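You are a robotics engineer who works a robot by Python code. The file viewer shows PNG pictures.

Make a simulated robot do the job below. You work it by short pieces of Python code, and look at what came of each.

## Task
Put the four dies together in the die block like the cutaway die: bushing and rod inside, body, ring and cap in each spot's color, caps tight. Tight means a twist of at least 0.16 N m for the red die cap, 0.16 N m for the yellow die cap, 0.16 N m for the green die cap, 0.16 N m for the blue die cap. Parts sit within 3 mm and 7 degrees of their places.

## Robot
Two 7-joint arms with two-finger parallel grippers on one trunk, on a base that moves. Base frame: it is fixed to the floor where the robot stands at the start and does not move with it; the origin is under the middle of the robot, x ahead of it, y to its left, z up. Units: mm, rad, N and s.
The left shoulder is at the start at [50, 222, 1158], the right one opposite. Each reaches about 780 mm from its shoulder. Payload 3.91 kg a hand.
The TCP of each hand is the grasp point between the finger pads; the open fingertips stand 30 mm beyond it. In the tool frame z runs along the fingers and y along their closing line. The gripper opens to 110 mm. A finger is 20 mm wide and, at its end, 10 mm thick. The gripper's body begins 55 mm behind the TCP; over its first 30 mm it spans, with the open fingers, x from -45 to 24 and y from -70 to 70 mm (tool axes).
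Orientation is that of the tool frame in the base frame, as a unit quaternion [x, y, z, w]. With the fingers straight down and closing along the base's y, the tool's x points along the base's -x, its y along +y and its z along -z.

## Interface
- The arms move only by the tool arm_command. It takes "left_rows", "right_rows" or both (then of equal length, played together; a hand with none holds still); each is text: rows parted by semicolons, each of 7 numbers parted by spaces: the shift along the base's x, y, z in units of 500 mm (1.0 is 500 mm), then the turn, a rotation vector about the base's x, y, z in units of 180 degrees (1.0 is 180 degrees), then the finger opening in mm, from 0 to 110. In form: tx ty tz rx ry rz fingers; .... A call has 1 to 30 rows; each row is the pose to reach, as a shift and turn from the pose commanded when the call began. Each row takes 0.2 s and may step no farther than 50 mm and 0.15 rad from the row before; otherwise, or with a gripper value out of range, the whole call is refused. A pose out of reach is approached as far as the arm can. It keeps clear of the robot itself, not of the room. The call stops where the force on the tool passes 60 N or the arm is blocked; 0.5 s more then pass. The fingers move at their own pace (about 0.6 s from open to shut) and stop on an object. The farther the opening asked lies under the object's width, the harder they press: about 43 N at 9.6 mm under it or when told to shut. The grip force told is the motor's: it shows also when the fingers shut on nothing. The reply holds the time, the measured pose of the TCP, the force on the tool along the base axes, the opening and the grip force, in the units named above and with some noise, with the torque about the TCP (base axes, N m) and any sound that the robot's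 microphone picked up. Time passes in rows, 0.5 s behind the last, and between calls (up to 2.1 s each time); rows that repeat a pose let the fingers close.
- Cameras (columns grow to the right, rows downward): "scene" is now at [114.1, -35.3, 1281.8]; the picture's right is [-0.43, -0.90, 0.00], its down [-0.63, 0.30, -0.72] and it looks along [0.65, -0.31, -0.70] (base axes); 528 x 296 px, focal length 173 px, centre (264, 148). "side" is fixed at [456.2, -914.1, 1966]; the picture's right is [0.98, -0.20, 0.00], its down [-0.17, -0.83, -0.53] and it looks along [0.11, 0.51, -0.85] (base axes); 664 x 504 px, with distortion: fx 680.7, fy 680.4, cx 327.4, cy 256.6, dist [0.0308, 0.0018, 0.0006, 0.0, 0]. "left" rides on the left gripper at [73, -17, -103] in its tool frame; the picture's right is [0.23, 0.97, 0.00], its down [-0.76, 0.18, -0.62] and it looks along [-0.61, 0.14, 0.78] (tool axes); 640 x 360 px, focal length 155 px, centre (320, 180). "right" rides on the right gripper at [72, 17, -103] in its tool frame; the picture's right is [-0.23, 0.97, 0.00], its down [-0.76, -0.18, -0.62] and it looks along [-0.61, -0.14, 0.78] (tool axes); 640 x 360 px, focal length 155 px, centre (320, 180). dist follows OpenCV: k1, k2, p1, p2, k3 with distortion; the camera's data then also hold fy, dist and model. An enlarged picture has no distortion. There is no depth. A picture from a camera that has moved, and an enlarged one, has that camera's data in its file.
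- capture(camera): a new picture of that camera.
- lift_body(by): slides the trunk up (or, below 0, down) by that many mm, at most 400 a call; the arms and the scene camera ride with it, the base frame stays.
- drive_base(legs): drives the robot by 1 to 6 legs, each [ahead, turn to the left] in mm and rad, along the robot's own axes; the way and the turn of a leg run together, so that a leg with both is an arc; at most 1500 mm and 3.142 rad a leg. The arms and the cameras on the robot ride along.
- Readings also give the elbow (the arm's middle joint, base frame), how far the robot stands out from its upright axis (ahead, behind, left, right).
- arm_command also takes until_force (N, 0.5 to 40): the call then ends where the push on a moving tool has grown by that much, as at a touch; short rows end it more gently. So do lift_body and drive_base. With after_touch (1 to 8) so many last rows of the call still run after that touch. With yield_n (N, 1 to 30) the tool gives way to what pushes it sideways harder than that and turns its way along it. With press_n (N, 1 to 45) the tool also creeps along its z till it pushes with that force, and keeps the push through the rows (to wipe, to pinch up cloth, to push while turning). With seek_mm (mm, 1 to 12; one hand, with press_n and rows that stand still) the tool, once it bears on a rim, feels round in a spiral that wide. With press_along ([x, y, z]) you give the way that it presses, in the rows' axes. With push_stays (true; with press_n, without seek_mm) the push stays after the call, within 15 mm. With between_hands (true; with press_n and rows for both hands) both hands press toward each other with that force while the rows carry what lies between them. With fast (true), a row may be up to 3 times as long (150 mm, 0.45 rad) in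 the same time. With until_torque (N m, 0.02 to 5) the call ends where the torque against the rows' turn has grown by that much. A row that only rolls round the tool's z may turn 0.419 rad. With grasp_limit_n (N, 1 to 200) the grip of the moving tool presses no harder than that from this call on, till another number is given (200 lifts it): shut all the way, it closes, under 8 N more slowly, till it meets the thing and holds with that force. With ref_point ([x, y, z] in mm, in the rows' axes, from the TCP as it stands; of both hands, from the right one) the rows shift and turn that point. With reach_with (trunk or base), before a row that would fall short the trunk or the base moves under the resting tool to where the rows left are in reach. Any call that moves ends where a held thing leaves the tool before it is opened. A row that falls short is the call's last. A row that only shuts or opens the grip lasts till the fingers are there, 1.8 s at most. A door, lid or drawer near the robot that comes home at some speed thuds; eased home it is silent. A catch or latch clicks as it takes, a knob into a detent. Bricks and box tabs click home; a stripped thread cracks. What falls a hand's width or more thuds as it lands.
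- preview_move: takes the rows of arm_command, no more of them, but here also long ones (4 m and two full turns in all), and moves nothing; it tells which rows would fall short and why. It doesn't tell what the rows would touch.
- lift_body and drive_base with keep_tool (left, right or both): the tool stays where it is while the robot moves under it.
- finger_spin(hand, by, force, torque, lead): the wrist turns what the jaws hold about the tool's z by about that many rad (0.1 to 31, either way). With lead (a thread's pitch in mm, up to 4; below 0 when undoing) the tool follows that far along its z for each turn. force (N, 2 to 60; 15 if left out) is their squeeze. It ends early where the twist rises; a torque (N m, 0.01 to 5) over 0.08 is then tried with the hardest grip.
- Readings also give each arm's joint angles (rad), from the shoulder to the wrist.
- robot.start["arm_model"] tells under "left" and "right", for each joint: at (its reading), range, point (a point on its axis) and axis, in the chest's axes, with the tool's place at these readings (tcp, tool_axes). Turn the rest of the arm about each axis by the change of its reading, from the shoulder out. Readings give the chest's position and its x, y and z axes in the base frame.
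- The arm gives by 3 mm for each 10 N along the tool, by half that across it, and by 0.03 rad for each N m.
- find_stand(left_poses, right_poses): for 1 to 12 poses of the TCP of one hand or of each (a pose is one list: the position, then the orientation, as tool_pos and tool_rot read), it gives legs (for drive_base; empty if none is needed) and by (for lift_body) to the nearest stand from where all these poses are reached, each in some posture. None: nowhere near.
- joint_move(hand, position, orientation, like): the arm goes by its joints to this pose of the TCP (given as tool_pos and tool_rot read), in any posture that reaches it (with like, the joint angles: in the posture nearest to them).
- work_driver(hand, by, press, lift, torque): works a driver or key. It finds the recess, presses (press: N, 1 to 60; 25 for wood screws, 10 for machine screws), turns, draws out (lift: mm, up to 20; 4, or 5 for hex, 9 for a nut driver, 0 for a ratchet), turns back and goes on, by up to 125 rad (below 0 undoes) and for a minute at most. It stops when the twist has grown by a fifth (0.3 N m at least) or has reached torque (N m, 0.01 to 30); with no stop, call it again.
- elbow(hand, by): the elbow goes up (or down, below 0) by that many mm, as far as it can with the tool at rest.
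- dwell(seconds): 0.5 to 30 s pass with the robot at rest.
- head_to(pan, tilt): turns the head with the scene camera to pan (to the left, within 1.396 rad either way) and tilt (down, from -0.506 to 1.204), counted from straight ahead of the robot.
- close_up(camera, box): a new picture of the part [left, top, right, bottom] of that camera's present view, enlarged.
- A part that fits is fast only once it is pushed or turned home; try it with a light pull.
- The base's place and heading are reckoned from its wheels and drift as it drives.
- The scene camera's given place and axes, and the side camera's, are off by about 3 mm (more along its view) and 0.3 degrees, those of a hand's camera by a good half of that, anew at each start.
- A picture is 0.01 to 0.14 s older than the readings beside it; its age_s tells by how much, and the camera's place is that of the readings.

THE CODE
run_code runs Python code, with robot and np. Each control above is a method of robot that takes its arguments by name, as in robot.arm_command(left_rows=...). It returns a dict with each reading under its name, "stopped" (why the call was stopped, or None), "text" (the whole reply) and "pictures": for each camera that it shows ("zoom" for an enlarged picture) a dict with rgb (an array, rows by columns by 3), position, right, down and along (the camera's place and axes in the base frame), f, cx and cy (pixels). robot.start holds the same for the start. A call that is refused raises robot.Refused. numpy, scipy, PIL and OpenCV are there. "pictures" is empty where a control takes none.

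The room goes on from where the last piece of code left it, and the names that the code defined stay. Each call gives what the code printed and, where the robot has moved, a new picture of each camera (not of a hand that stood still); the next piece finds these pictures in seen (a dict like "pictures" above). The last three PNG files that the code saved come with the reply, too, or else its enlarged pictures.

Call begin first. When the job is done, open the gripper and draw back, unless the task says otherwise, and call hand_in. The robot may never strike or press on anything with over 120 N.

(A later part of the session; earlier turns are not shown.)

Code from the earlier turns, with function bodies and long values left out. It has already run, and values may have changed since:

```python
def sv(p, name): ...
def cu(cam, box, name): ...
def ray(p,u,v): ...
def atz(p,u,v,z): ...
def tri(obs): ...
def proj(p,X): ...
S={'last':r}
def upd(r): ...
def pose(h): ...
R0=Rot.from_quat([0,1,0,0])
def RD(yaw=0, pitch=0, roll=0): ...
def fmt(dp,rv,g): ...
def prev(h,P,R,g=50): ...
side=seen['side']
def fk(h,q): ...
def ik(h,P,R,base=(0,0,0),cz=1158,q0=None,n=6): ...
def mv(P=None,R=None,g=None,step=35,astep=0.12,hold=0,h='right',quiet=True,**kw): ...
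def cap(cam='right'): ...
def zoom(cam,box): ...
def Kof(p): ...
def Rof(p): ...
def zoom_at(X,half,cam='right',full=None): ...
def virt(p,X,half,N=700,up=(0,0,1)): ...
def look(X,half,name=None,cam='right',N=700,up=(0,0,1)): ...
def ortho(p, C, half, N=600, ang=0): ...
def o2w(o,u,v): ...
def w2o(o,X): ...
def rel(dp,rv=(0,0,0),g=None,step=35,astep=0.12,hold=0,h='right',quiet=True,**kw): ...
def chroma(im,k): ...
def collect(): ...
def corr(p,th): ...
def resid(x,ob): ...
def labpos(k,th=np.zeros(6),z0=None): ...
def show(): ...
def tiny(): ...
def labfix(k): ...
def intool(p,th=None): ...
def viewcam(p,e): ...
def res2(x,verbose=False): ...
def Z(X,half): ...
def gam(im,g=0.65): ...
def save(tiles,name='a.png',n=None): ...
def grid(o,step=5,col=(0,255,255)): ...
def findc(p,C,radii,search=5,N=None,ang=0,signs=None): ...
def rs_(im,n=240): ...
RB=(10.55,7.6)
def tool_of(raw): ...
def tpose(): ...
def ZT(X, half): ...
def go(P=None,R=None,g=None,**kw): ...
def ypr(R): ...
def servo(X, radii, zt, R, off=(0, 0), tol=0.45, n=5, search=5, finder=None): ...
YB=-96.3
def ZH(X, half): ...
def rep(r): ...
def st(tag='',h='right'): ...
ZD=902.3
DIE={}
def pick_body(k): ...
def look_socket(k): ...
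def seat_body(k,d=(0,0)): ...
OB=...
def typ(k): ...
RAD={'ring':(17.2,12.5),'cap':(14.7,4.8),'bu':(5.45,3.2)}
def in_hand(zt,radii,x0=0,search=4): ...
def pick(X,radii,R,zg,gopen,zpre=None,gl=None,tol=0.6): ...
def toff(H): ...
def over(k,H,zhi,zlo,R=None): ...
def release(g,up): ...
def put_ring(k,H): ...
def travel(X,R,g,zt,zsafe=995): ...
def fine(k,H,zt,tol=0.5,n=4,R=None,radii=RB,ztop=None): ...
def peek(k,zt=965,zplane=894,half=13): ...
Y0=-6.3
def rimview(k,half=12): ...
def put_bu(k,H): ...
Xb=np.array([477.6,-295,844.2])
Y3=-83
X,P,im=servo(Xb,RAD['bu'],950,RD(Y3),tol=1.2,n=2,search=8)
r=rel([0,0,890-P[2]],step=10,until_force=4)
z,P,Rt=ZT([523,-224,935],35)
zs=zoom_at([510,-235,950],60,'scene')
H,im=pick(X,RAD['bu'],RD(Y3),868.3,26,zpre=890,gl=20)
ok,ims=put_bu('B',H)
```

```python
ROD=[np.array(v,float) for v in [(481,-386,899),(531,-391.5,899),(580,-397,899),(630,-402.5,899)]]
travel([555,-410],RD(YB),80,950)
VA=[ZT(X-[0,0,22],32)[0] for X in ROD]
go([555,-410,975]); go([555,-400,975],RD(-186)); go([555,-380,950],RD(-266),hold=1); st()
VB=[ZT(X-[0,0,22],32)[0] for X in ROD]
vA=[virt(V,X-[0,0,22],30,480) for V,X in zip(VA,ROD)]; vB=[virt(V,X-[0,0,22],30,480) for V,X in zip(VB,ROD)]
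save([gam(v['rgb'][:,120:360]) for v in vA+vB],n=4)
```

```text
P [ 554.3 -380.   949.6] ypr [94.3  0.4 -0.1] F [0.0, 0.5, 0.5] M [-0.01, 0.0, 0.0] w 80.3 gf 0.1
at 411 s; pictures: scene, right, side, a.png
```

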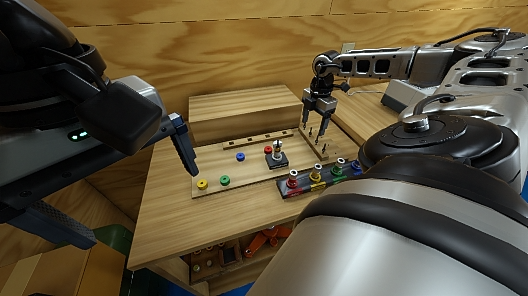

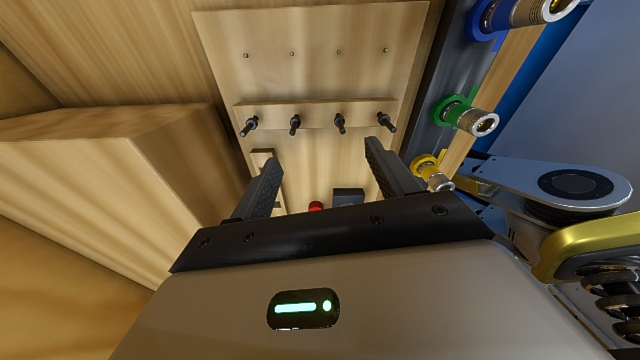

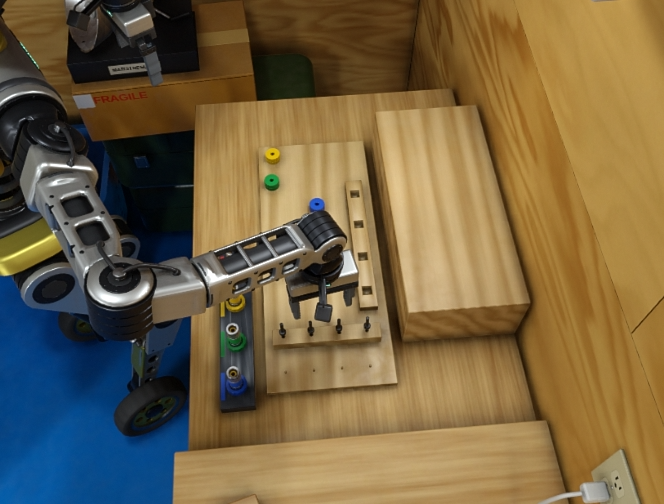

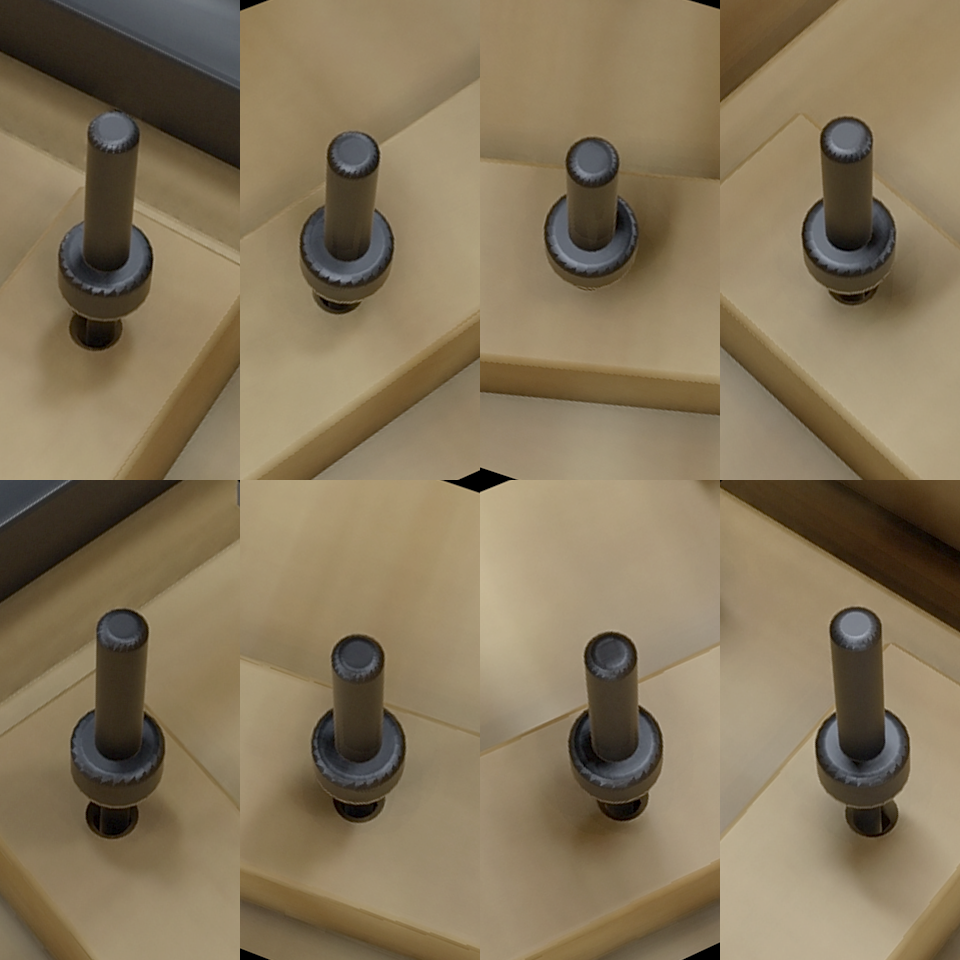

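```python
cA=[[(113,128),(105,257),(96,330)],[(113,153),(107,243),(97,294)],[(113,159),(111,232),None],[(127,135),(129,234),(133,285)]]
cB=[[(122,147),(118,265),(112,338)],[(118,175),(118,264),(119,322)],[(130,173),(135,262),(142,320)],[(135,145),(143,263),(151,337)]]
RT=[]
for i in range(4):
    pts_=[]
    for a_,b_ in zip(cA[i],cB[i]):
        if a_ is None: X=atz(vB[i],b_[0]+120,b_[1],852.); res=None
        else: X,res=tri([(vA[i],a_[0]+120,a_[1]),(vB[i],b_[0]+120,b_[1])])
        pts_.append(X); print(i,X,res)
    d=pts_[0]-pts_[2]; print('  lean deg',np.degrees(d[:2]/d[2])); RT.append(pts_)
```

```text
0 [ 481.79 -386.51  900.95] [0.02, 0.02]
0 [ 482.15 -387.52  873.71] [0.05, 0.05]
0 [ 482.36 -389.02  854.19] [0.04, 0.04]
  lean deg [-0.7   3.07]
1 [ 531.09 -392.35  900.46] [0.15, 0.15]
1 [ 531.27 -393.46  873.26] [0.12, 0.12]
1 [ 531.8  -395.12  852.94] [0.17, 0.17]
  lean deg [-0.86  3.35]
2 [ 580.57 -398.43  900.3 ] [0.18, 0.18]
2 [ 580.93 -399.37  873.1 ] [0.19, 0.19]
2 [ 581.16 -400.83  852.  ] None
  lean deg [-0.7   2.84]
3 [ 630.33 -404.5   900.11] [0.33, 0.33]
3 [ 630.78 -405.48  872.62] [0.07, 0.07]
3 [ 631.01 -407.    852.79] [0.2, 0.2]
  lean deg [-0.82  3.02]
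at 411 s; pictures: none, as the robot has not moved
```

```python
go([555,-380,995]); go([480,-400,995],RD(-186),g=22); go([410,-300,995],RD(YB))
BOFF={}; tiles=[]
for k in 'RYGB':
    z,t=peek(k); Xt,s1_,_=findc(z,DIE[k],RB,3); Xu,s2__,im=findc(z,[*DIE[k][:2],895],RAD['bu'],3)
    BOFF[k]=(Xu-Xt)[:2]; print(k,Xt,round(s1_,2),Xu,round(s2__,2),BOFF[k],'cam',z['position']); tiles.append(rs_(im,250))
save(tiles)
```

```text
R [ 414.81 -219.99  902.3 ] 0.77 [ 415.31 -219.39  895.  ] 0.81 [0.5 0.6] cam [ 414.75 -219.6  1063.92]
Y [ 406.34 -299.85  902.3 ] 0.78 [ 406.14 -299.95  895.  ] 0.82 [-0.2 -0.1] cam [ 406.64 -300.78 1062.34]
G [ 398.11 -380.21  902.3 ] 0.8 [ 398.21 -379.81  895.  ] 0.81 [0.1 0.4] cam [ 398.86 -379.57 1065.61]
B [ 388.45 -459.9   902.3 ] 0.76 [ 387.85 -459.7   895.  ] 0.82 [-0.6  0.2] cam [ 388.15 -459.43 1064.93]
at 423 s; pictures: scene, right, side, a.png
```

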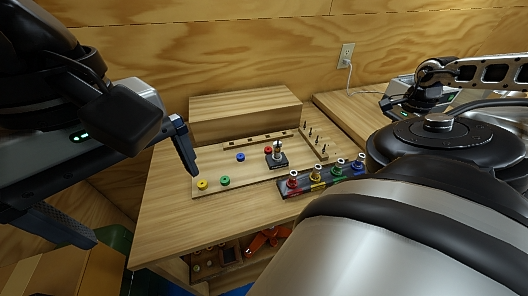

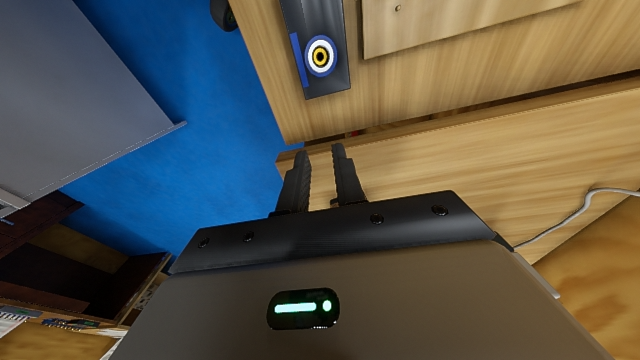

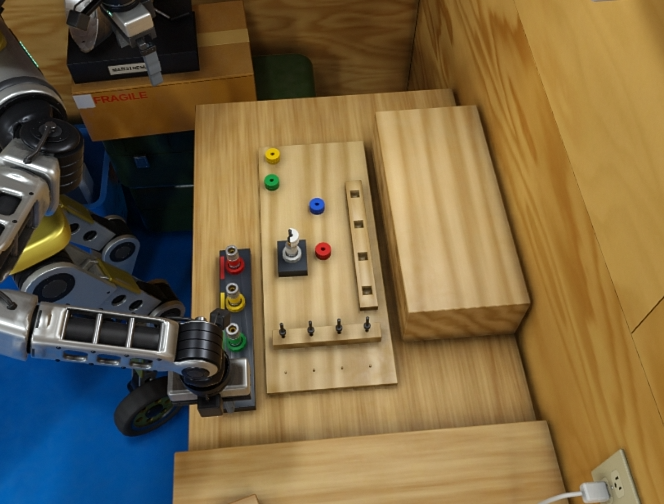

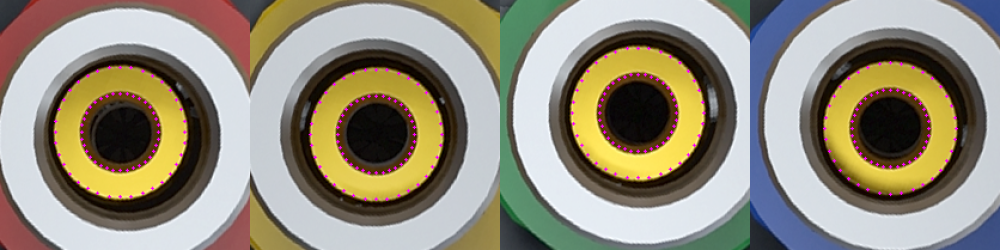

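```python
YR=-168
def pick_rod(i):
    R=RD(YR); top=RT[i][0].copy(); top[2]=900.5; lean=np.array([0.5,-2.1,0])
    travel(top+lean,R,22,945)
    o_=R.inv().apply(-lean)[:2]
    X,P,im=servo(top,(2.9,2.0),945,R,off=o_,tol=0.9,n=3,search=4)
    r=rel([0,0,910-P[2]],step=10,hold=1,until_force=3); assert not r['stopped']
    X,P,im=servo(X,(2.9,2.0),910,R,off=o_,tol=0.6,n=4,search=3)
    rel([0,0,0],g=0,hold=5,grasp_limit_n=25); st('grip'); P,_=tpose(); zg=P[2]
    r=rel([0,0,32],step=6,hold=1,until_force=5); assert not r['stopped']
    return zg,im
def rodview(zg):
    zt=832.4-zg; zh=ZH([0,0,zt+18],24); oo=ortho(zh,[0,0,zt],10,400); oo['rgb']=gam(oo['rgb'])
    return oo,zh
zg,im=pick_rod(0); oo,zh=rodview(zg); print(zg)
P,_=tpose(); zs=zoom_at(P+[0,0,-55],30,'side')
save([rs_(im,400),grid(oo),gam(virt(zh,[0,0,-50],25,400)['rgb']),virt(zs,P+[0,0,-55],30,400)],n=2)
```

```text
servo 0 X [ 481.84 -387.06  900.5 ] sc 0.51 err [-0.18 -0.54 -0.49] rot [-0.08  0.1  -0.12]
 servo 0 X [ 483.59 -387.11  900.5 ] sc 0.38 err [0.89 1.42 0.55] rot [-0.02  0.05 -0.13]
 servo 1 X [ 482.44 -386.86  900.5 ] sc 0.38 err [-0.21 -0.12  0.38] rot [-0.    0.05 -0.11]
grip P [ 483.3 -387.9  909.8] ypr [-167.8    0.1    0. ] F [0.0, 0.7, 0.3] M [-0.04, -0.02, -0.02] w 4.6 gf 26.6
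909.6243424228146
at 433 s; pictures: scene, right, side, a.png
```

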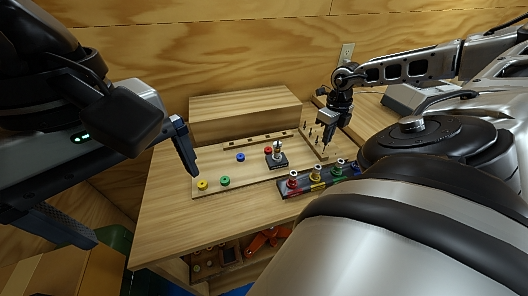

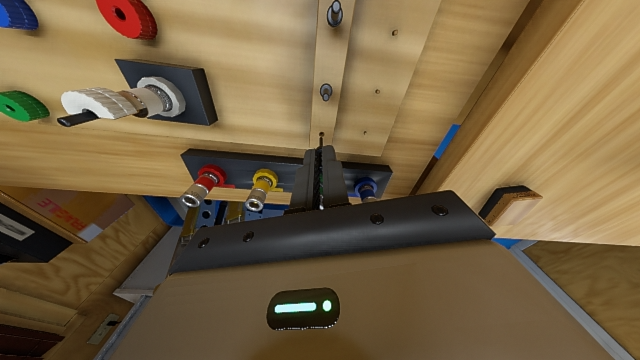

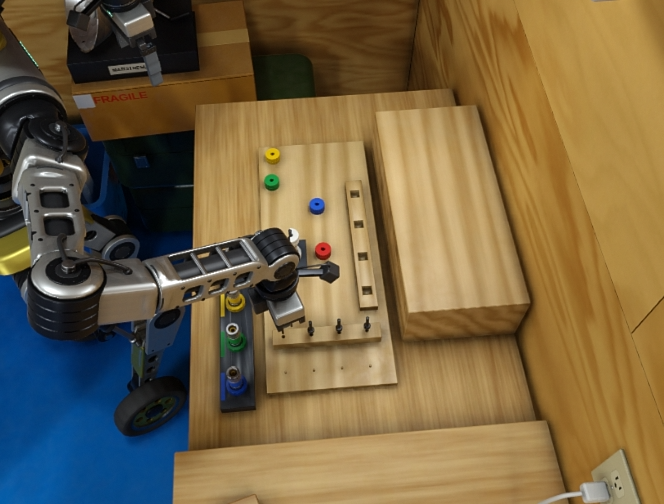

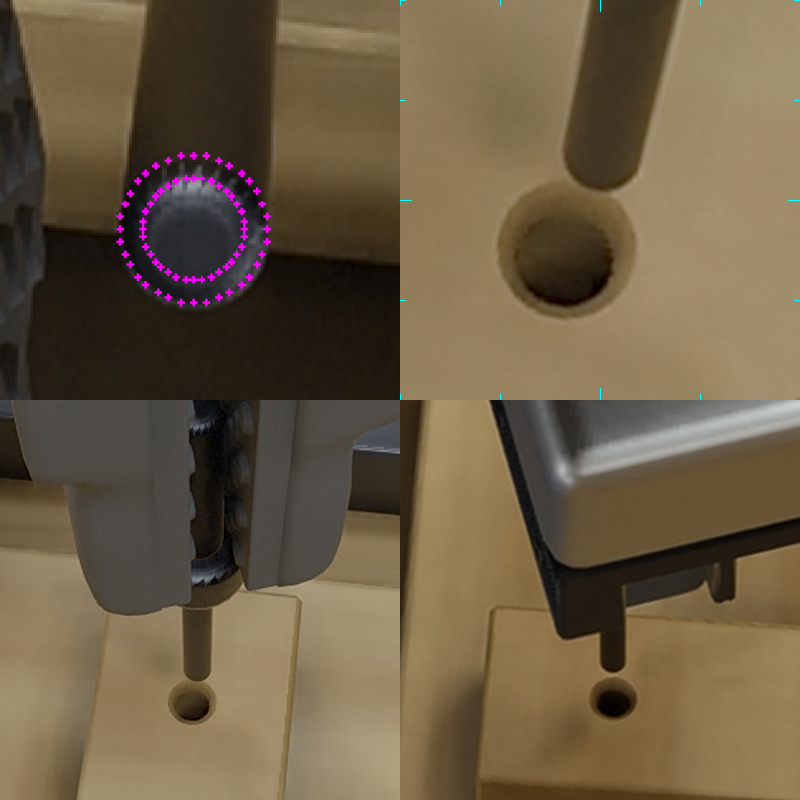

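```python
def rodtip(zg):
    zt=832.4-zg+1.2; zh=ZH([0,0,zt+8],16); X,sc,im=findc(zh,[1,0,zt],(2.0,),4)
    return X,sc,im
Ht,sc,im=rodtip(zg); print(Ht,sc)
def rod_over(k,Ht):
    R=RD(YB); p,_=tpose(); go([p[0],p[1],1022]); go([*DIE[k][:2],1022],R); 
    H=Ht.copy(); H[:2]-= (R*R0.inv()).inv().apply([*BOFF[k],0])[:2]
    zt=ZD-Ht[2]+4
    go([*(DIE[k]-R.apply([*toff(H),0]))[:2],zt+4],R,step=20,hold=1)
    e,im2,P=fine(k,H,zt,tol=0.45,n=5)
    return H,e,im2,P
H,e,im2,P=rod_over('R',Ht)
zs=zoom_at(DIE['R']+[0,0,10],25,'scene'); zs2=zoom_at(DIE['R']+[0,0,10],25,'side')
save([rs_(im,400),rs_(im2,400),virt(zs,DIE['R']+[0,0,10],25,400),virt(zs2,DIE['R']+[0,0,10],25,400)],n=2)
```

```text
[  1.95  -0.05 -76.02] 0.4951818585395813
 fine 0 [ 415.81 -219.59  902.3 ] 0.58 [ 0.71 -0.69 -3.54]
 fine 1 [ 415.91 -219.69  902.3 ] 0.57 [-0.36  0.77  0.48]
 fine 2 [ 415.91 -220.49  902.3 ] 0.6 [ 0.4  -0.08  0.18]
at 438 s; pictures: scene, right, side, a.png
```

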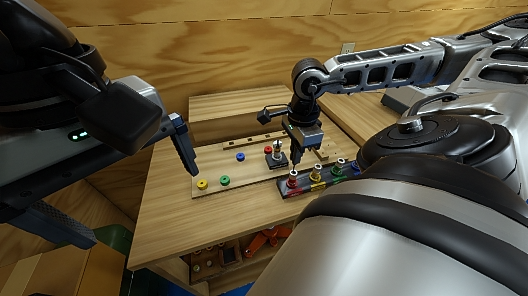

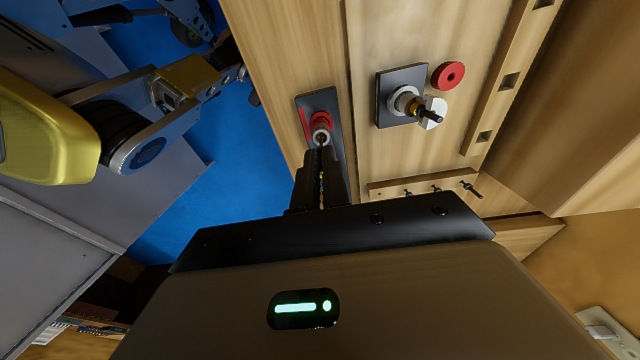

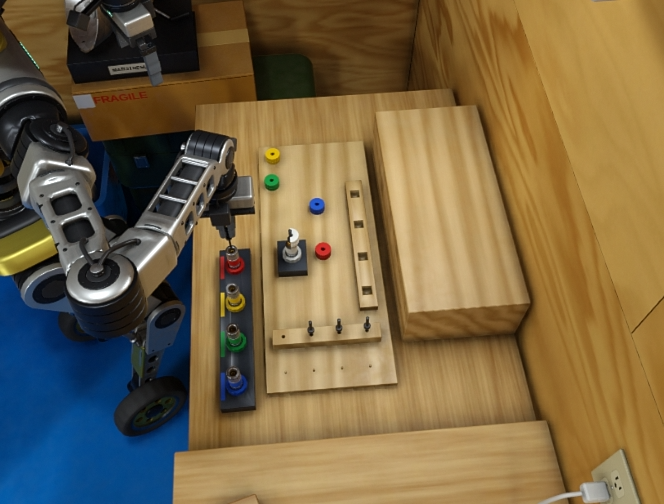

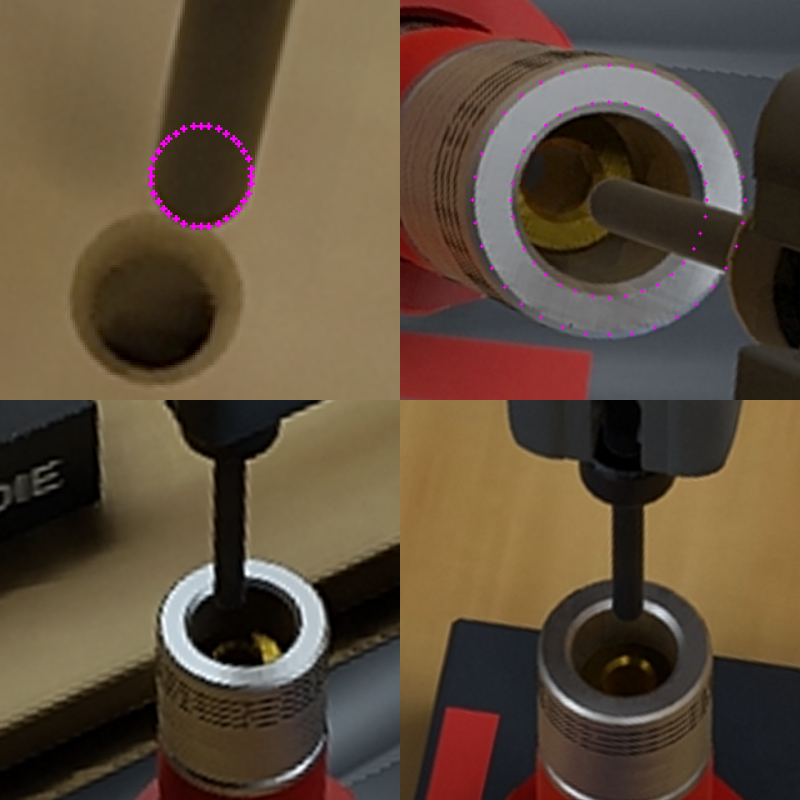

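```python
rel([0.3,-1.0,-4],hold=1,until_force=3)
r=rel([0,0,-18],step=1,until_force=3); st('a'); print(tpose()[0])
if not r['stopped']:
    r=rel([0,0,-26],step=1.5,until_force=3); st('b'); print(tpose()[0])
z,P,Rt=ZT(DIE['R'],20); zs=zoom_at(DIE['R']+[0,0,10],25,'scene'); zs2=zoom_at(DIE['R']+[0,0,10],25,'side')
save([gam(virt(z,DIE['R'],20,400)['rgb']),virt(zs,DIE['R']+[0,0,10],25,400),virt(zs2,DIE['R']+[0,0,10],25,400)])
```

```text
a P [ 417.7 -217.9  960. ] ypr [-96.1   0.3  -0. ] F [-0.3, 0.6, -0.7] M [-0.01, -0.01, 0.02] w 4.6 gf 26.7
[ 418.07 -218.03  959.35]
  >> ['stopped in row 18 (right hand): the force on the tool change']
b P [ 417.1 -217.7  937.7] ypr [-96.1   0.2  -0.1] F [0.4, -0.1, 0.3] M [0.02, 0.01, 0.02] w 4.6 gf 27.2
[ 416.95 -218.37  936.78]
at 447 s; pictures: scene, right, side, a.png
```

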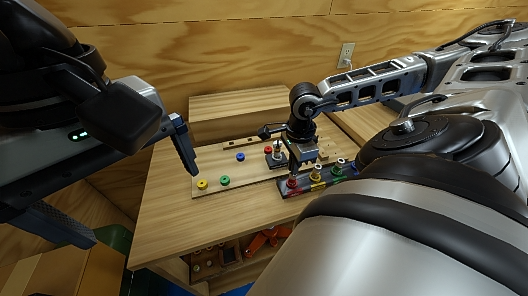

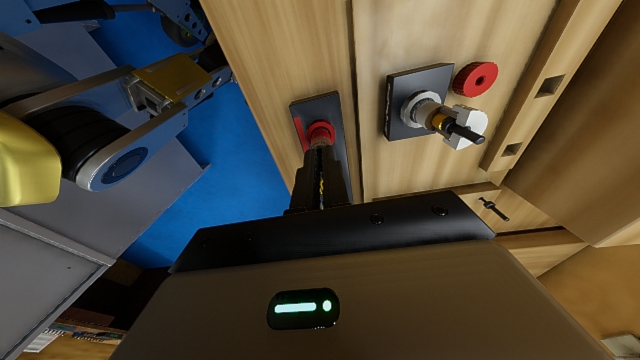

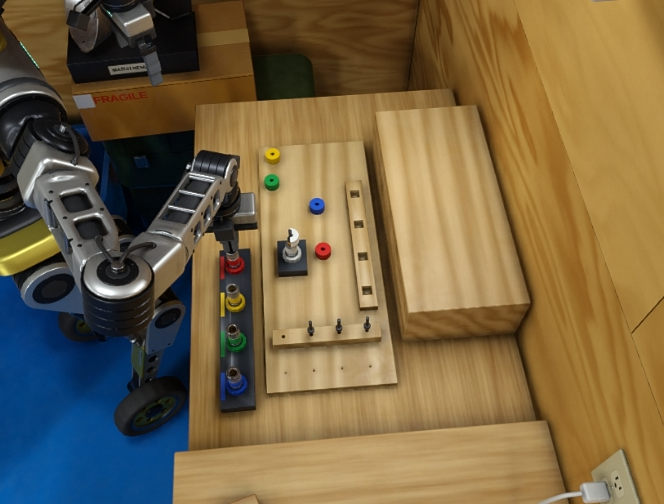

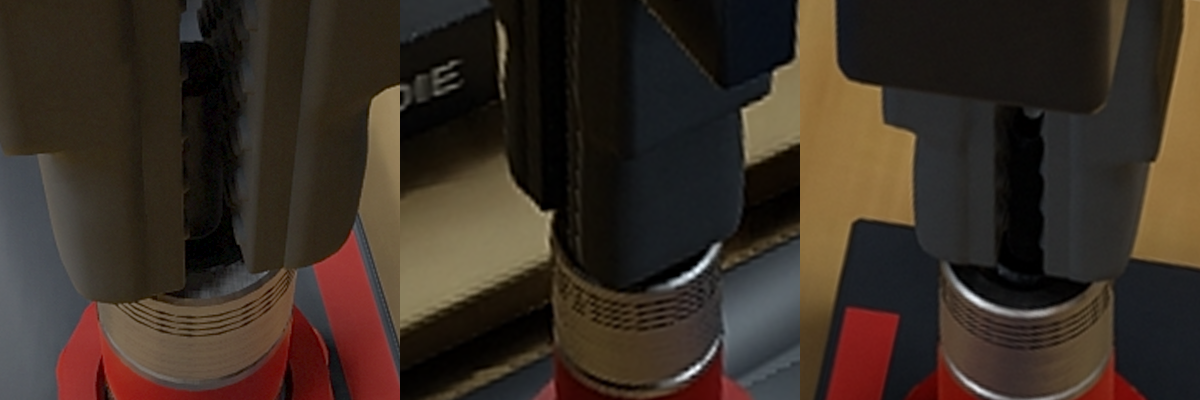

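```python
release(22,50)
def dieview(k,N=400):
    C=DIE[k]+[0,0,8]; z,P,Rt=ZT(C,24); zs=zoom_at(C,25,'scene'); zs2=zoom_at(C,25,'side')
    return [gam(virt(z,C,25,N)['rgb']),virt(zs,C,25,N)['rgb'],virt(zs2,C,25,N)['rgb']]
save(dieview('R'))
```

```text
at 450 s; pictures: scene, right, side, a.png
```

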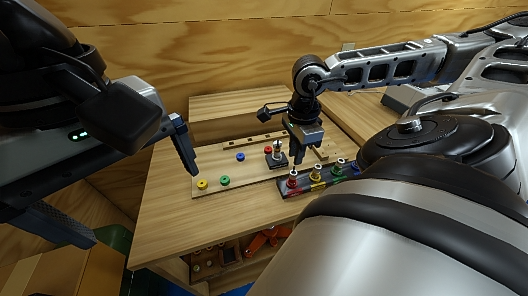

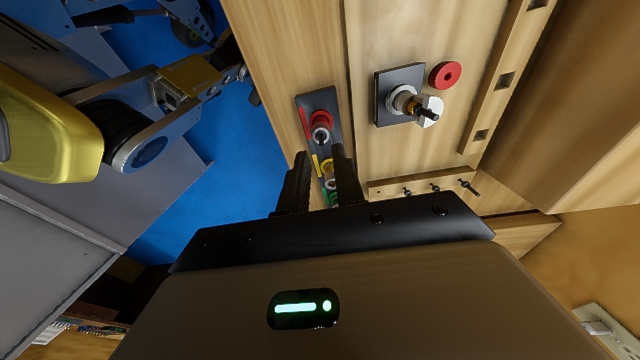

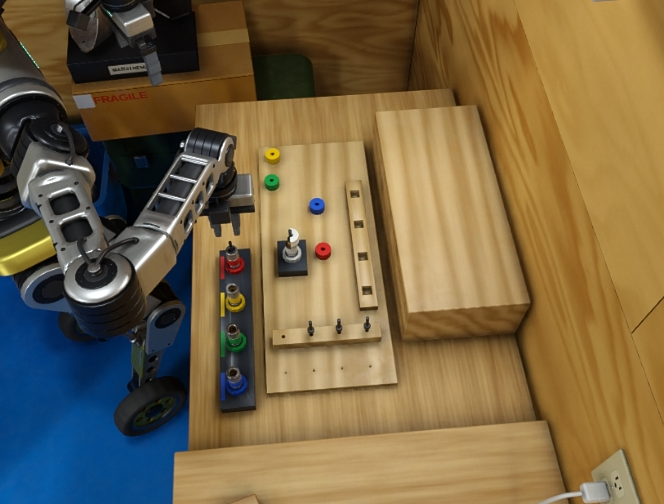

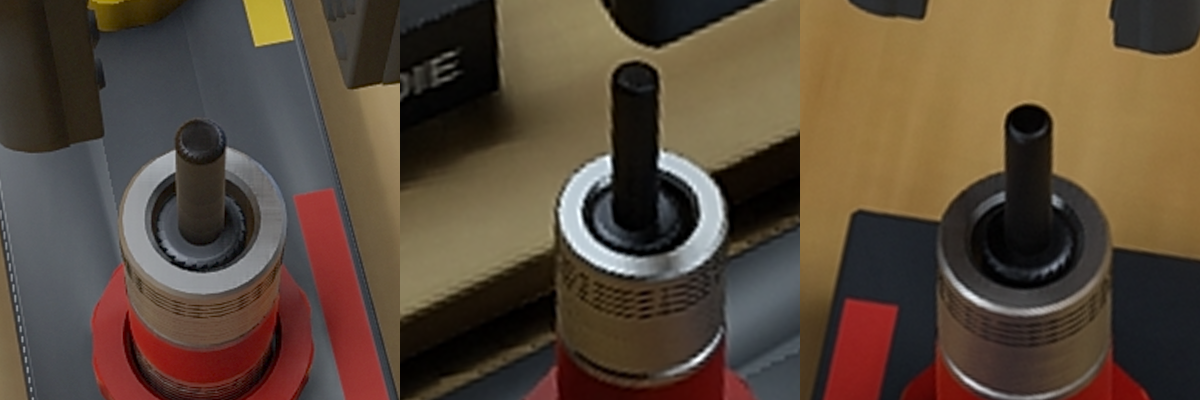

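```python
def rodtip(zg):
    zt=835.3-zg; zh=ZH([0,0,zt+8],16); X,sc,im=findc(zh,[1,0,zt],(2.0,),4)
    return X,sc,im
def do_rod(i,k):
    zg,im0=pick_rod(i); Ht,sc,im=rodtip(zg); print('tip',Ht,round(sc,2))
    if sc<0.3: save([im]); return False
    H,e,im2,P=rod_over(k,Ht)
    if e is None or np.hypot(*e[:2])>1.3: save([im2]); return False
    r=rel([e[0]*0.5,e[1]*0.5,-4],hold=1,until_force=3)
    r=rel([0,0,-18],step=1,until_force=3); st('a')
    if not r['stopped']: r=rel([0,0,-27],step=1.5,until_force=3); st('b')
    P,_=tpose(); d=P[2]-zg; print('rise over the pick height',d)
    ok=d<29.5
    if ok: release(22,50)
    save([rs_(im,300),rs_(im2,300)]+dieview(k,300)); return ok
print(do_rod(1,'Y'))
```

```text
servo 0 X [ 531.94 -392.7   900.5 ] sc 0.58 err [ 1.   -0.83  0.34] rot [0.1  0.24 0.12]
 servo 1 X [ 532.29 -392.95  900.5 ] sc 0.57 err [ 0.42 -0.18  0.29] rot [0.05 0.18 0.12]
 servo 0 X [ 533.04 -392.9   900.5 ] sc 0.51 err [-0.22  0.4  -2.34] rot [0.04 0.32 0.12]
grip P [ 531.8 -395.1  911.1] ypr [-167.6    0.2    0. ] F [0.1, -0.6, -0.4] M [-0.02, -0.01, -0.03] w 4.6 gf 26.9
tip [  0.35   0.15 -75.46] 0.45
 fine 0 [ 406.84 -299.15  902.3 ] 0.57 [-0.64  0.34 -4.82]
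 fine 1 [ 407.04 -299.95  902.3 ] 0.56 [-0.3   0.86  1.22]
 fine 2 [ 407.24 -298.95  902.3 ] 0.57 [-0.2  -0.96 -0.42]
 fine 3 [ 407.24 -298.85  902.3 ] 0.57 [-0.27 -0.77 -0.52]
 fine 4 [ 406.74 -299.85  902.3 ] 0.59 [ 0.13  0.1  -0.61]
a P [ 406.3 -299.9  959.4] ypr [-96.2   0.3  -0.2] F [0.4, 0.2, -0.6] M [0.0, 0.01, -0.01] w 4.6 gf 26.6
  >> ['stopped in row 16 (right hand): the force on the tool change']
b P [ 406.6 -300.1  939.4] ypr [-96.2   0.3  -0.2] F [-0.1, 1.0, 0.6] M [0.03, -0.01, 0.02] w 4.6 gf 26.6
rise over the pick height 28.130615279804374
True
at 479 s; pictures: scene, right, side, a.png
```

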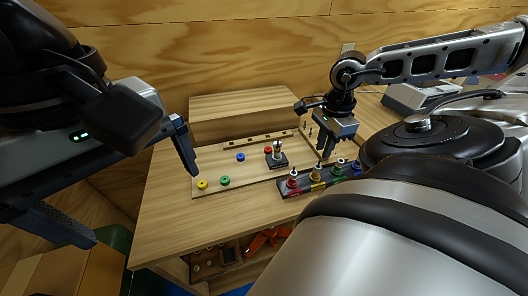

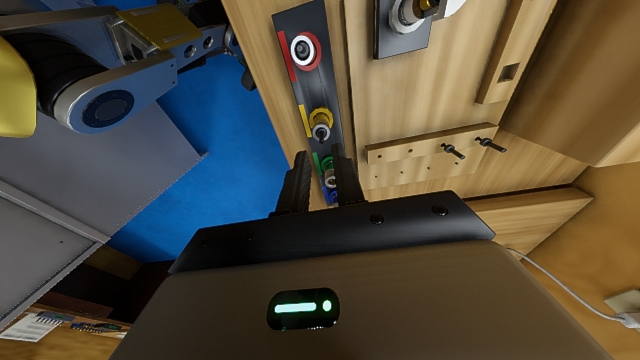

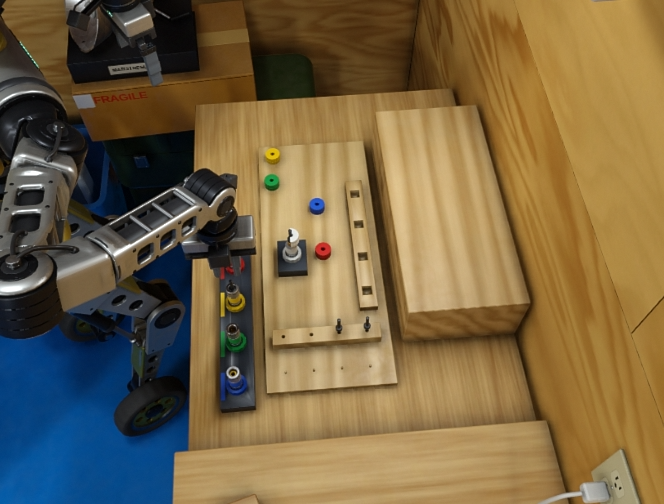

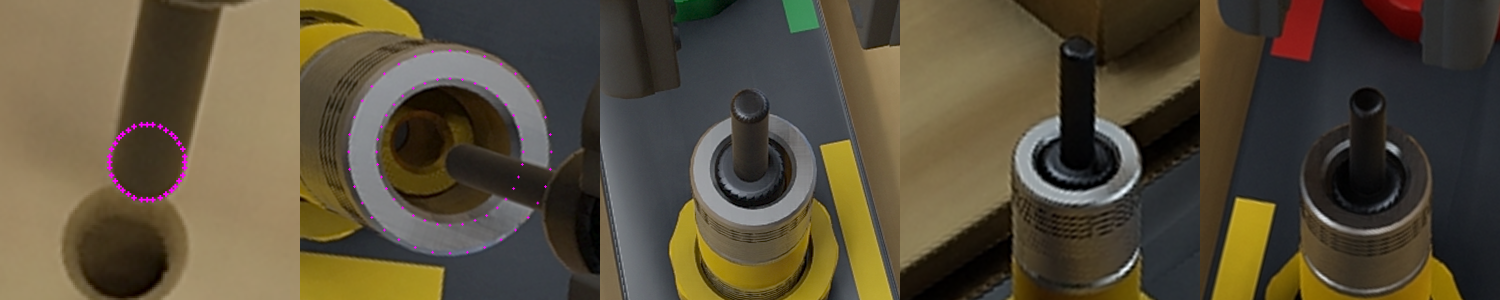

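```python
print(do_rod(2,'G'))
```

```text
servo 0 X [ 581.82 -398.78  900.5 ] sc 0.61 err [ 0.3   0.05 -0.74] rot [-0.05  0.07  0.15]
 servo 0 X [ 583.27 -398.83  900.5 ] sc 0.50 err [ 0.72 -0.25  0.36] rot [ 0.28 -0.07  0.1 ]
 servo 1 X [ 581.82 -398.58  900.5 ] sc 0.51 err [ 0.08  0.44 -0.02] rot [-0.11  0.15  0.08]
grip P [ 582.5 -401.2  910.9] ypr [-168.1    0.3   -0.2] F [-0.6, 0.3, 0.5] M [0.02, 0.03, -0.01] w 5.0 gf 26.7
tip [  1.15   0.05 -74.85] 0.43
 fine 0 [ 398.91 -378.91  902.3 ] 0.52 [ 0.2  -0.32 -3.49]
a P [ 398.8 -376.6  964.1] ypr [-96.5  -0.4  -0.1] F [0.5, 0.8, -0.4] M [0.01, -0.01, 0.0] w 5.0 gf 26.6
  >> ['stopped in row 18 (right hand): the force on the tool change']
b P [ 398.7 -377.1  938.5] ypr [-96.5  -0.5   0. ] F [-0.1, -0.1, 0.1] M [0.0, 0.01, 0.0] w 5.0 gf 26.0
rise over the pick height 28.816413307974244
True
at 506 s; pictures: scene, right, side, a.png
```

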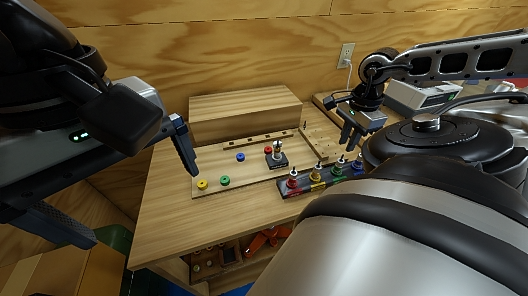

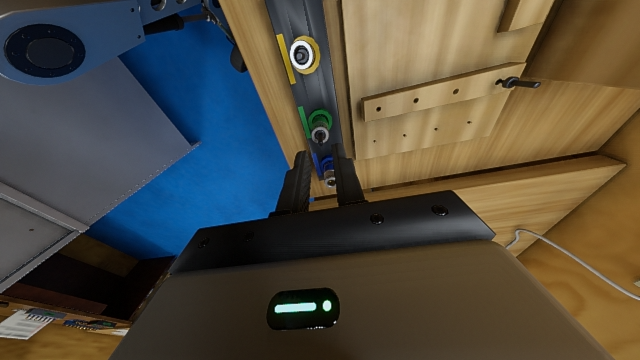

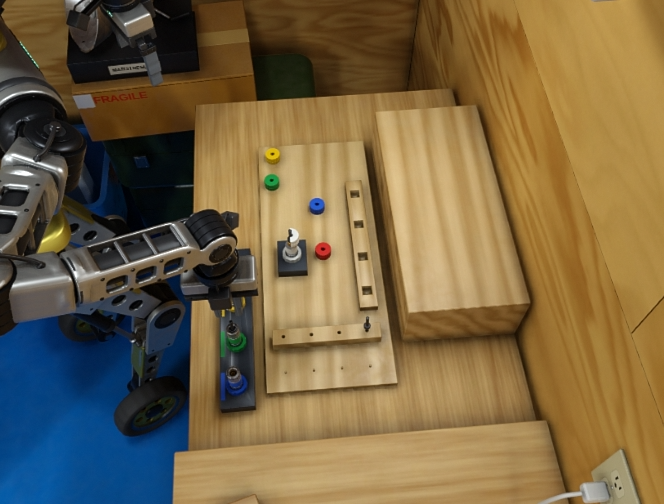

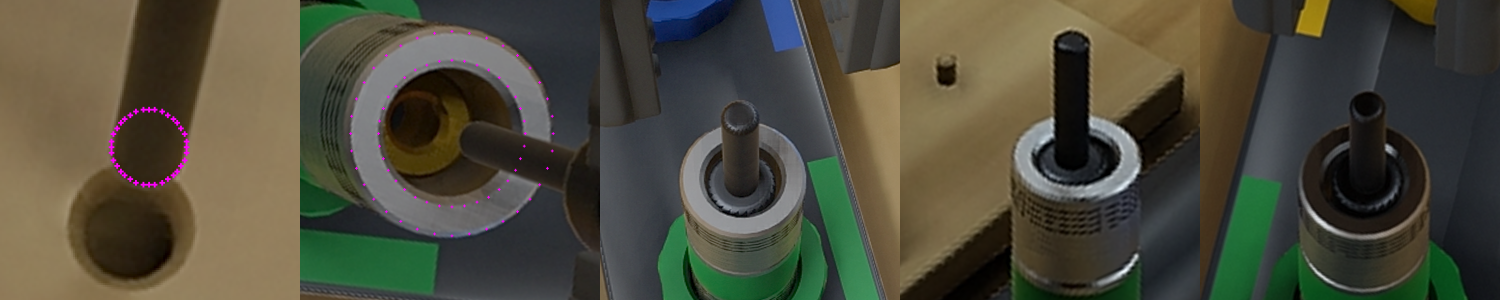

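```python
print(do_rod(3,'B'))
```

```text
servo 0 X [ 630.88 -404.45  900.5 ] sc 0.60 err [ 0.16 -0.24  1.71] rot [-0.1   0.06 -0.02]
 servo 0 X [ 631.63 -404.9   900.5 ] sc 0.53 err [ 1.84 -0.18 -1.28] rot [-0.17  0.22 -0.06]
 servo 1 X [ 631.48 -405.45  900.5 ] sc 0.52 err [-1.34 -0.29 -0.45] rot [ 0.33 -0.07 -0.01]
 servo 2 X [ 630.83 -405.2   900.5 ] sc 0.53 err [ 0.78 -0.5  -0.3 ] rot [-0.21  0.18 -0.02]
 servo 3 X [ 630.68 -403.55  900.5 ] sc 0.53 err [ 0.66  0.4  -0.18] rot [-0.17  0.09 -0.03]
grip P [ 631.8 -406.9  909.9] ypr [-167.9    0.1   -0.2] F [-0.7, 0.1, 0.7] M [0.0, -0.01, -0.02] w 4.4 gf 26.0
tip [  0.65   0.15 -74.96] 0.47
 fine 0 [ 389.05 -457.9   902.3 ] 0.47 [ 1.61  0.05 -2.8 ]
 fine 1 [ 389.55 -458.8   902.3 ] 0.47 [-0.84  0.66 -0.1 ]
 fine 2 [ 388.25 -458.6   902.3 ] 0.47 [ 0.06  0.1  -0.29]
a P [ 388.1 -458.1  959.7] ypr [-96.1  -0.2  -0.1] F [-0.8, 0.2, 0.0] M [0.03, -0.02, 0.0] w 4.4 gf 26.5
  >> ['stopped in row 17 (right hand): the force on the tool change']
b P [ 389.6 -458.3  938. ] ypr [-96.1  -0.2   0.1] F [0.4, -0.1, -0.4] M [-0.01, -0.01, 0.0] w 4.4 gf 26.8
rise over the pick height 28.028736145653397
True
at 535 s; pictures: scene, right, side, a.png
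```

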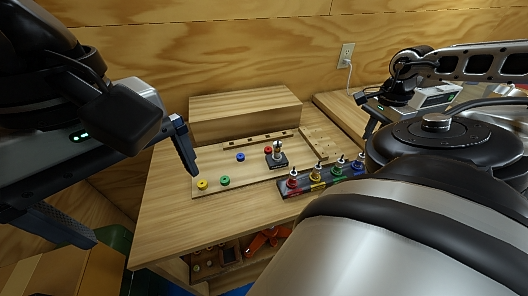

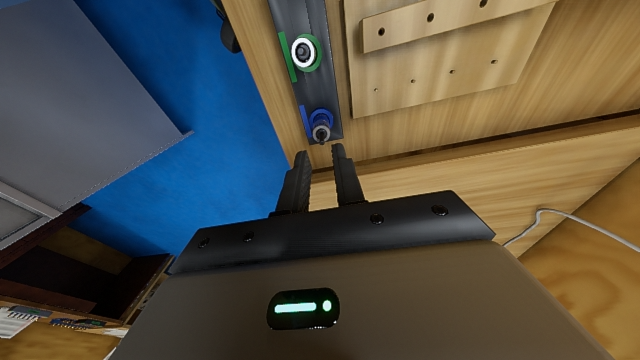

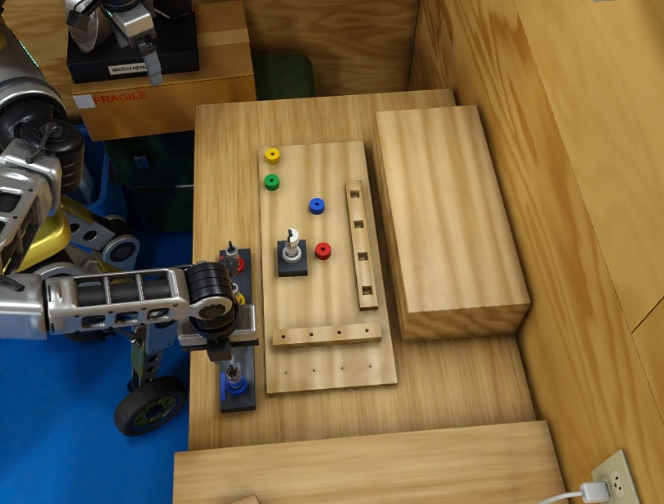

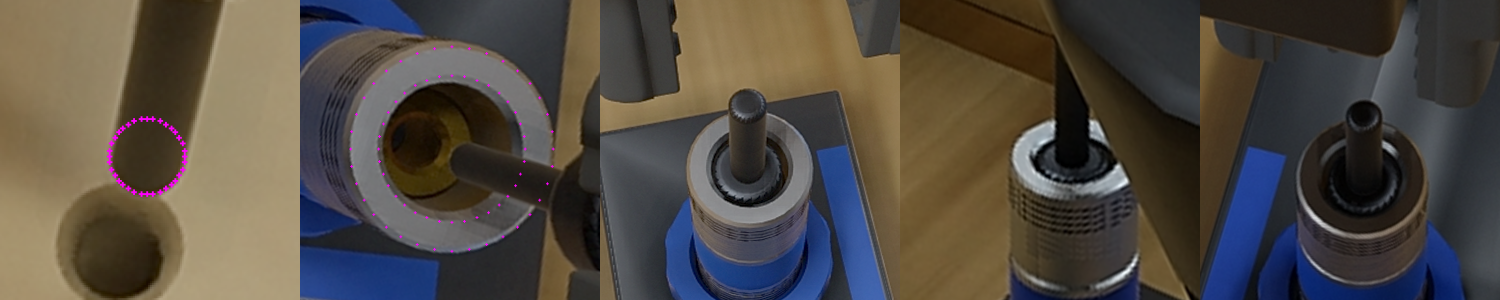

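```python
OB['rcap']=atz(side,322,247,853); print(OB['rcap'])
Xc=np.array([583,-215,849.8])
go([389,-458,1000]); go([560,-260,1000],RD(-50),g=48); go([*Xc[:2],985],RD(Y0),hold=1)
z,P,Rt=ZT(Xc,30); X,sc,im=findc(z,Xc,RAD['cap'],12); print(X,sc)
z,P,Rt=ZT([550,-220,880],70); oo=ortho(z,[550,-220,927],70,500)
save([rs_(im,500),grid(oo,10)])
```

```text
[ 590.26 -217.14  853.  ]
[ 587.85 -218.15  849.8 ] 0.6607277393341064
at 539 s; pictures: scene, right, side, a.png
```

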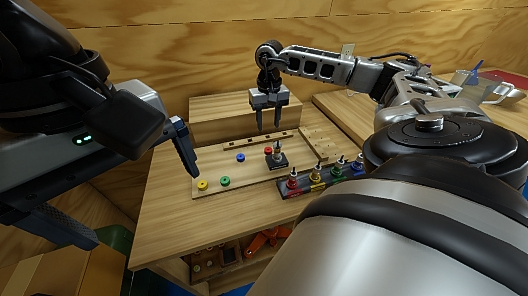

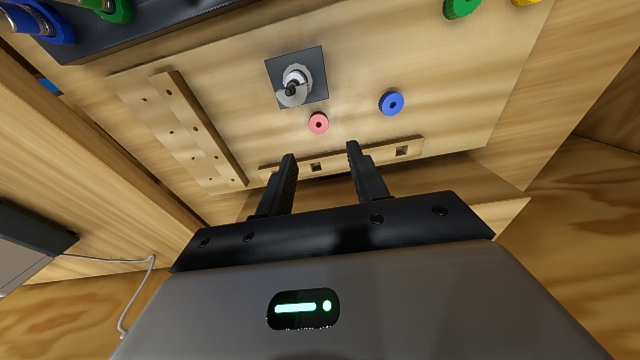

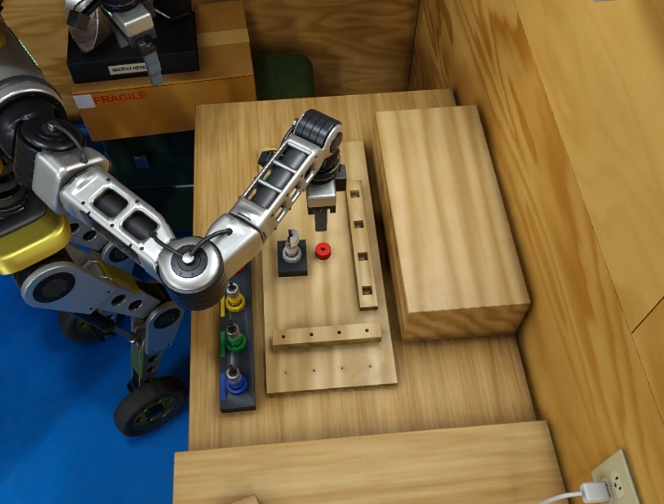

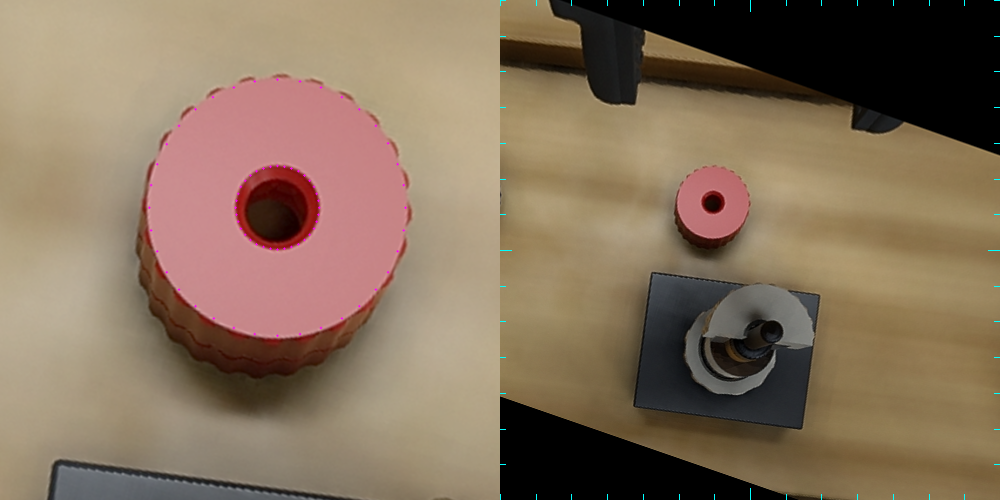

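```python
RAD['cap']=(14.9,4.8)
go([*X[:2],985],RD(Y0),hold=1); P,_=tpose()
r=rel([0,0,895-P[2]],step=10,until_force=4); assert not r['stopped']
H,im=pick(X,RAD['cap'],RD(Y0),865,48,zpre=895,gl=200,tol=0.45); save([im])
```

```text
servo 0 X [ 587.7 -218.5  849.8] sc 0.64 err [ 0.32  1.26 -2.07] rot [-0.13 -0.14 -0.13]
 servo 1 X [ 587.45 -217.35  849.8 ] sc 0.62 err [-0.12 -0.46  0.69] rot [ 0.01 -0.13 -0.08]
 servo 0 X [ 588.3 -219.   849.8] sc 0.51 err [ 0.51 -0.48 -1.32] rot [ 0.   -0.12 -0.1 ]
 servo 1 X [ 587.85 -218.35  849.8 ] sc 0.52 err [-0.02 -0.32  1.21] rot [-0.06 -0.23 -0.12]
grip P [ 588.8 -218.9  863.8] ypr [-6.2 -0.  -0.5] F [0.2, 0.6, -1.1] M [-0.01, 0.02, -0.01] w 29.4 gf 43.0
in hand [ -0.25   0.15 -12.8 ] 0.54
lifted P [ 588.2 -217.1  892.8] ypr [-6.2 -0.  -0.5] F [0.7, -0.5, 0.0] M [-0.02, -0.01, 0.01] w 29.4 gf 43.6
at 549 s; pictures: scene, right, side, a.png
```

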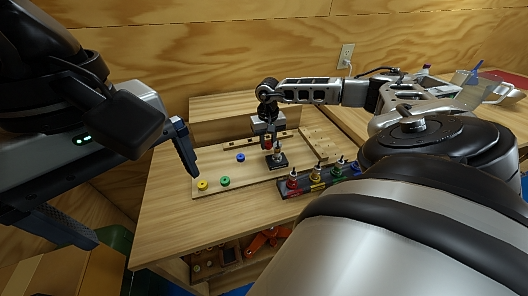

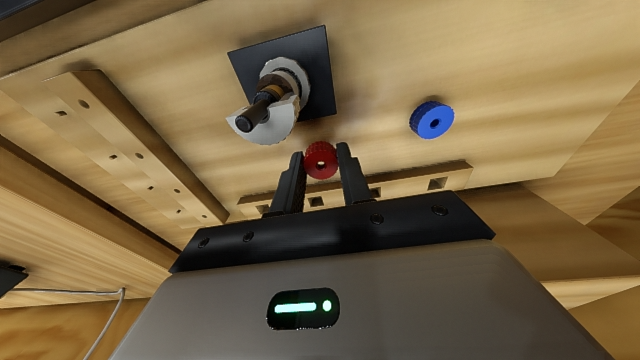

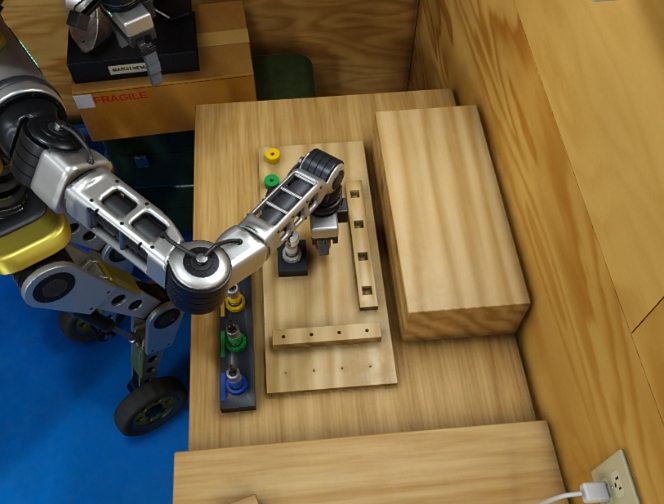

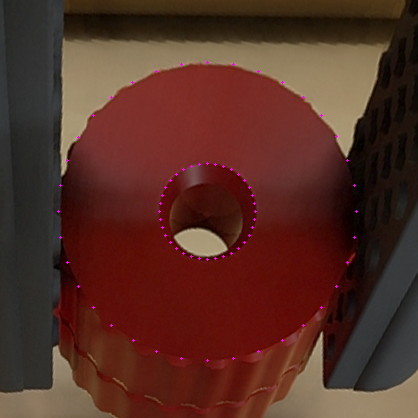

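```python
YC=-25
def cap_over(k,H):
    R=RD(YC); p,_=tpose(); go([p[0],p[1],1002]); go([*DIE[k][:2],1002],R,hold=1)
    e,im1,P=fine(k,H,1000,tol=0.8,n=3,R=R)
    rel([e[0],e[1],968-P[2]],step=16,hold=1)
    e,im2,P=fine(k,H,966,tol=0.5,n=4,R=R)
    return e,im1,im2,P
def capview(k,N=400):
    C=DIE[k]+[0,0,5]; z,P,Rt=ZT(C,30); zs=zoom_at(C,30,'scene'); zs2=zoom_at(C,30,'side')
    return [gam(virt(z,C,30,N)['rgb']),virt(zs,C,30,N)['rgb'],virt(zs2,C,30,N)['rgb']]
e,im1,im2,P=cap_over('R',H); print(S['last']['right_joint angles'])
r=rel([e[0]*.5,e[1]*.5,-24],step=1.5,until_force=3); st('a'); print(tpose()[0])
if not r['stopped']:
    r=rel([0,0,-20],step=1,until_force=3); st('b'); print(tpose()[0])
save([rs_(im1,400),rs_(im2,400)]+capview('R'),n=3)
```

```text
fine 0 [ 417.01 -220.49  902.3 ] 0.67 [-1.57 -1.6  -3.32]
 fine 1 [ 415.01 -219.39  902.3 ] 0.61 [-1.11  0.18  1.9 ]
 fine 2 [ 413.71 -219.89  902.3 ] 0.67 [ 0.71  0.46 -0.98]
 fine 0 [ 415.41 -220.09  902.3 ] 0.41 [ 1.26 -0.48 -2.36]
 fine 1 [ 417.11 -219.99  902.3 ] 0.37 [-0.66 -0.48  1.13]
 fine 2 [ 414.91 -220.49  902.3 ] 0.39 [0.08 0.61 1.69]
 fine 3 [ 415.71 -219.89  902.3 ] 0.4 [ 0.31 -0.51 -1.11]
[1.028, 1.805, -1.162, 2.45, -1.588, 1.4, -1.597]
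a P [ 416.1 -220.5  942.4] ypr [-25.1  -0.1   0. ] F [-0.4, 0.3, 0.4] M [0.03, 0.03, 0.01] w 29.4 gf 43.3
[ 416.   -219.68  942.37]
  >> ['stopped in row 15 (right hand): the force on the tool change']
b P [ 415.8 -220.8  930.8] ypr [-25.1  -0.1  -0.1] F [0.0, -1.2, 0.8] M [-0.04, 0.02, -0.03] w 29.4 gf 43.1
[ 415.5  -220.68  930.66]
at 563 s; pictures: scene, right, side, a.png
```

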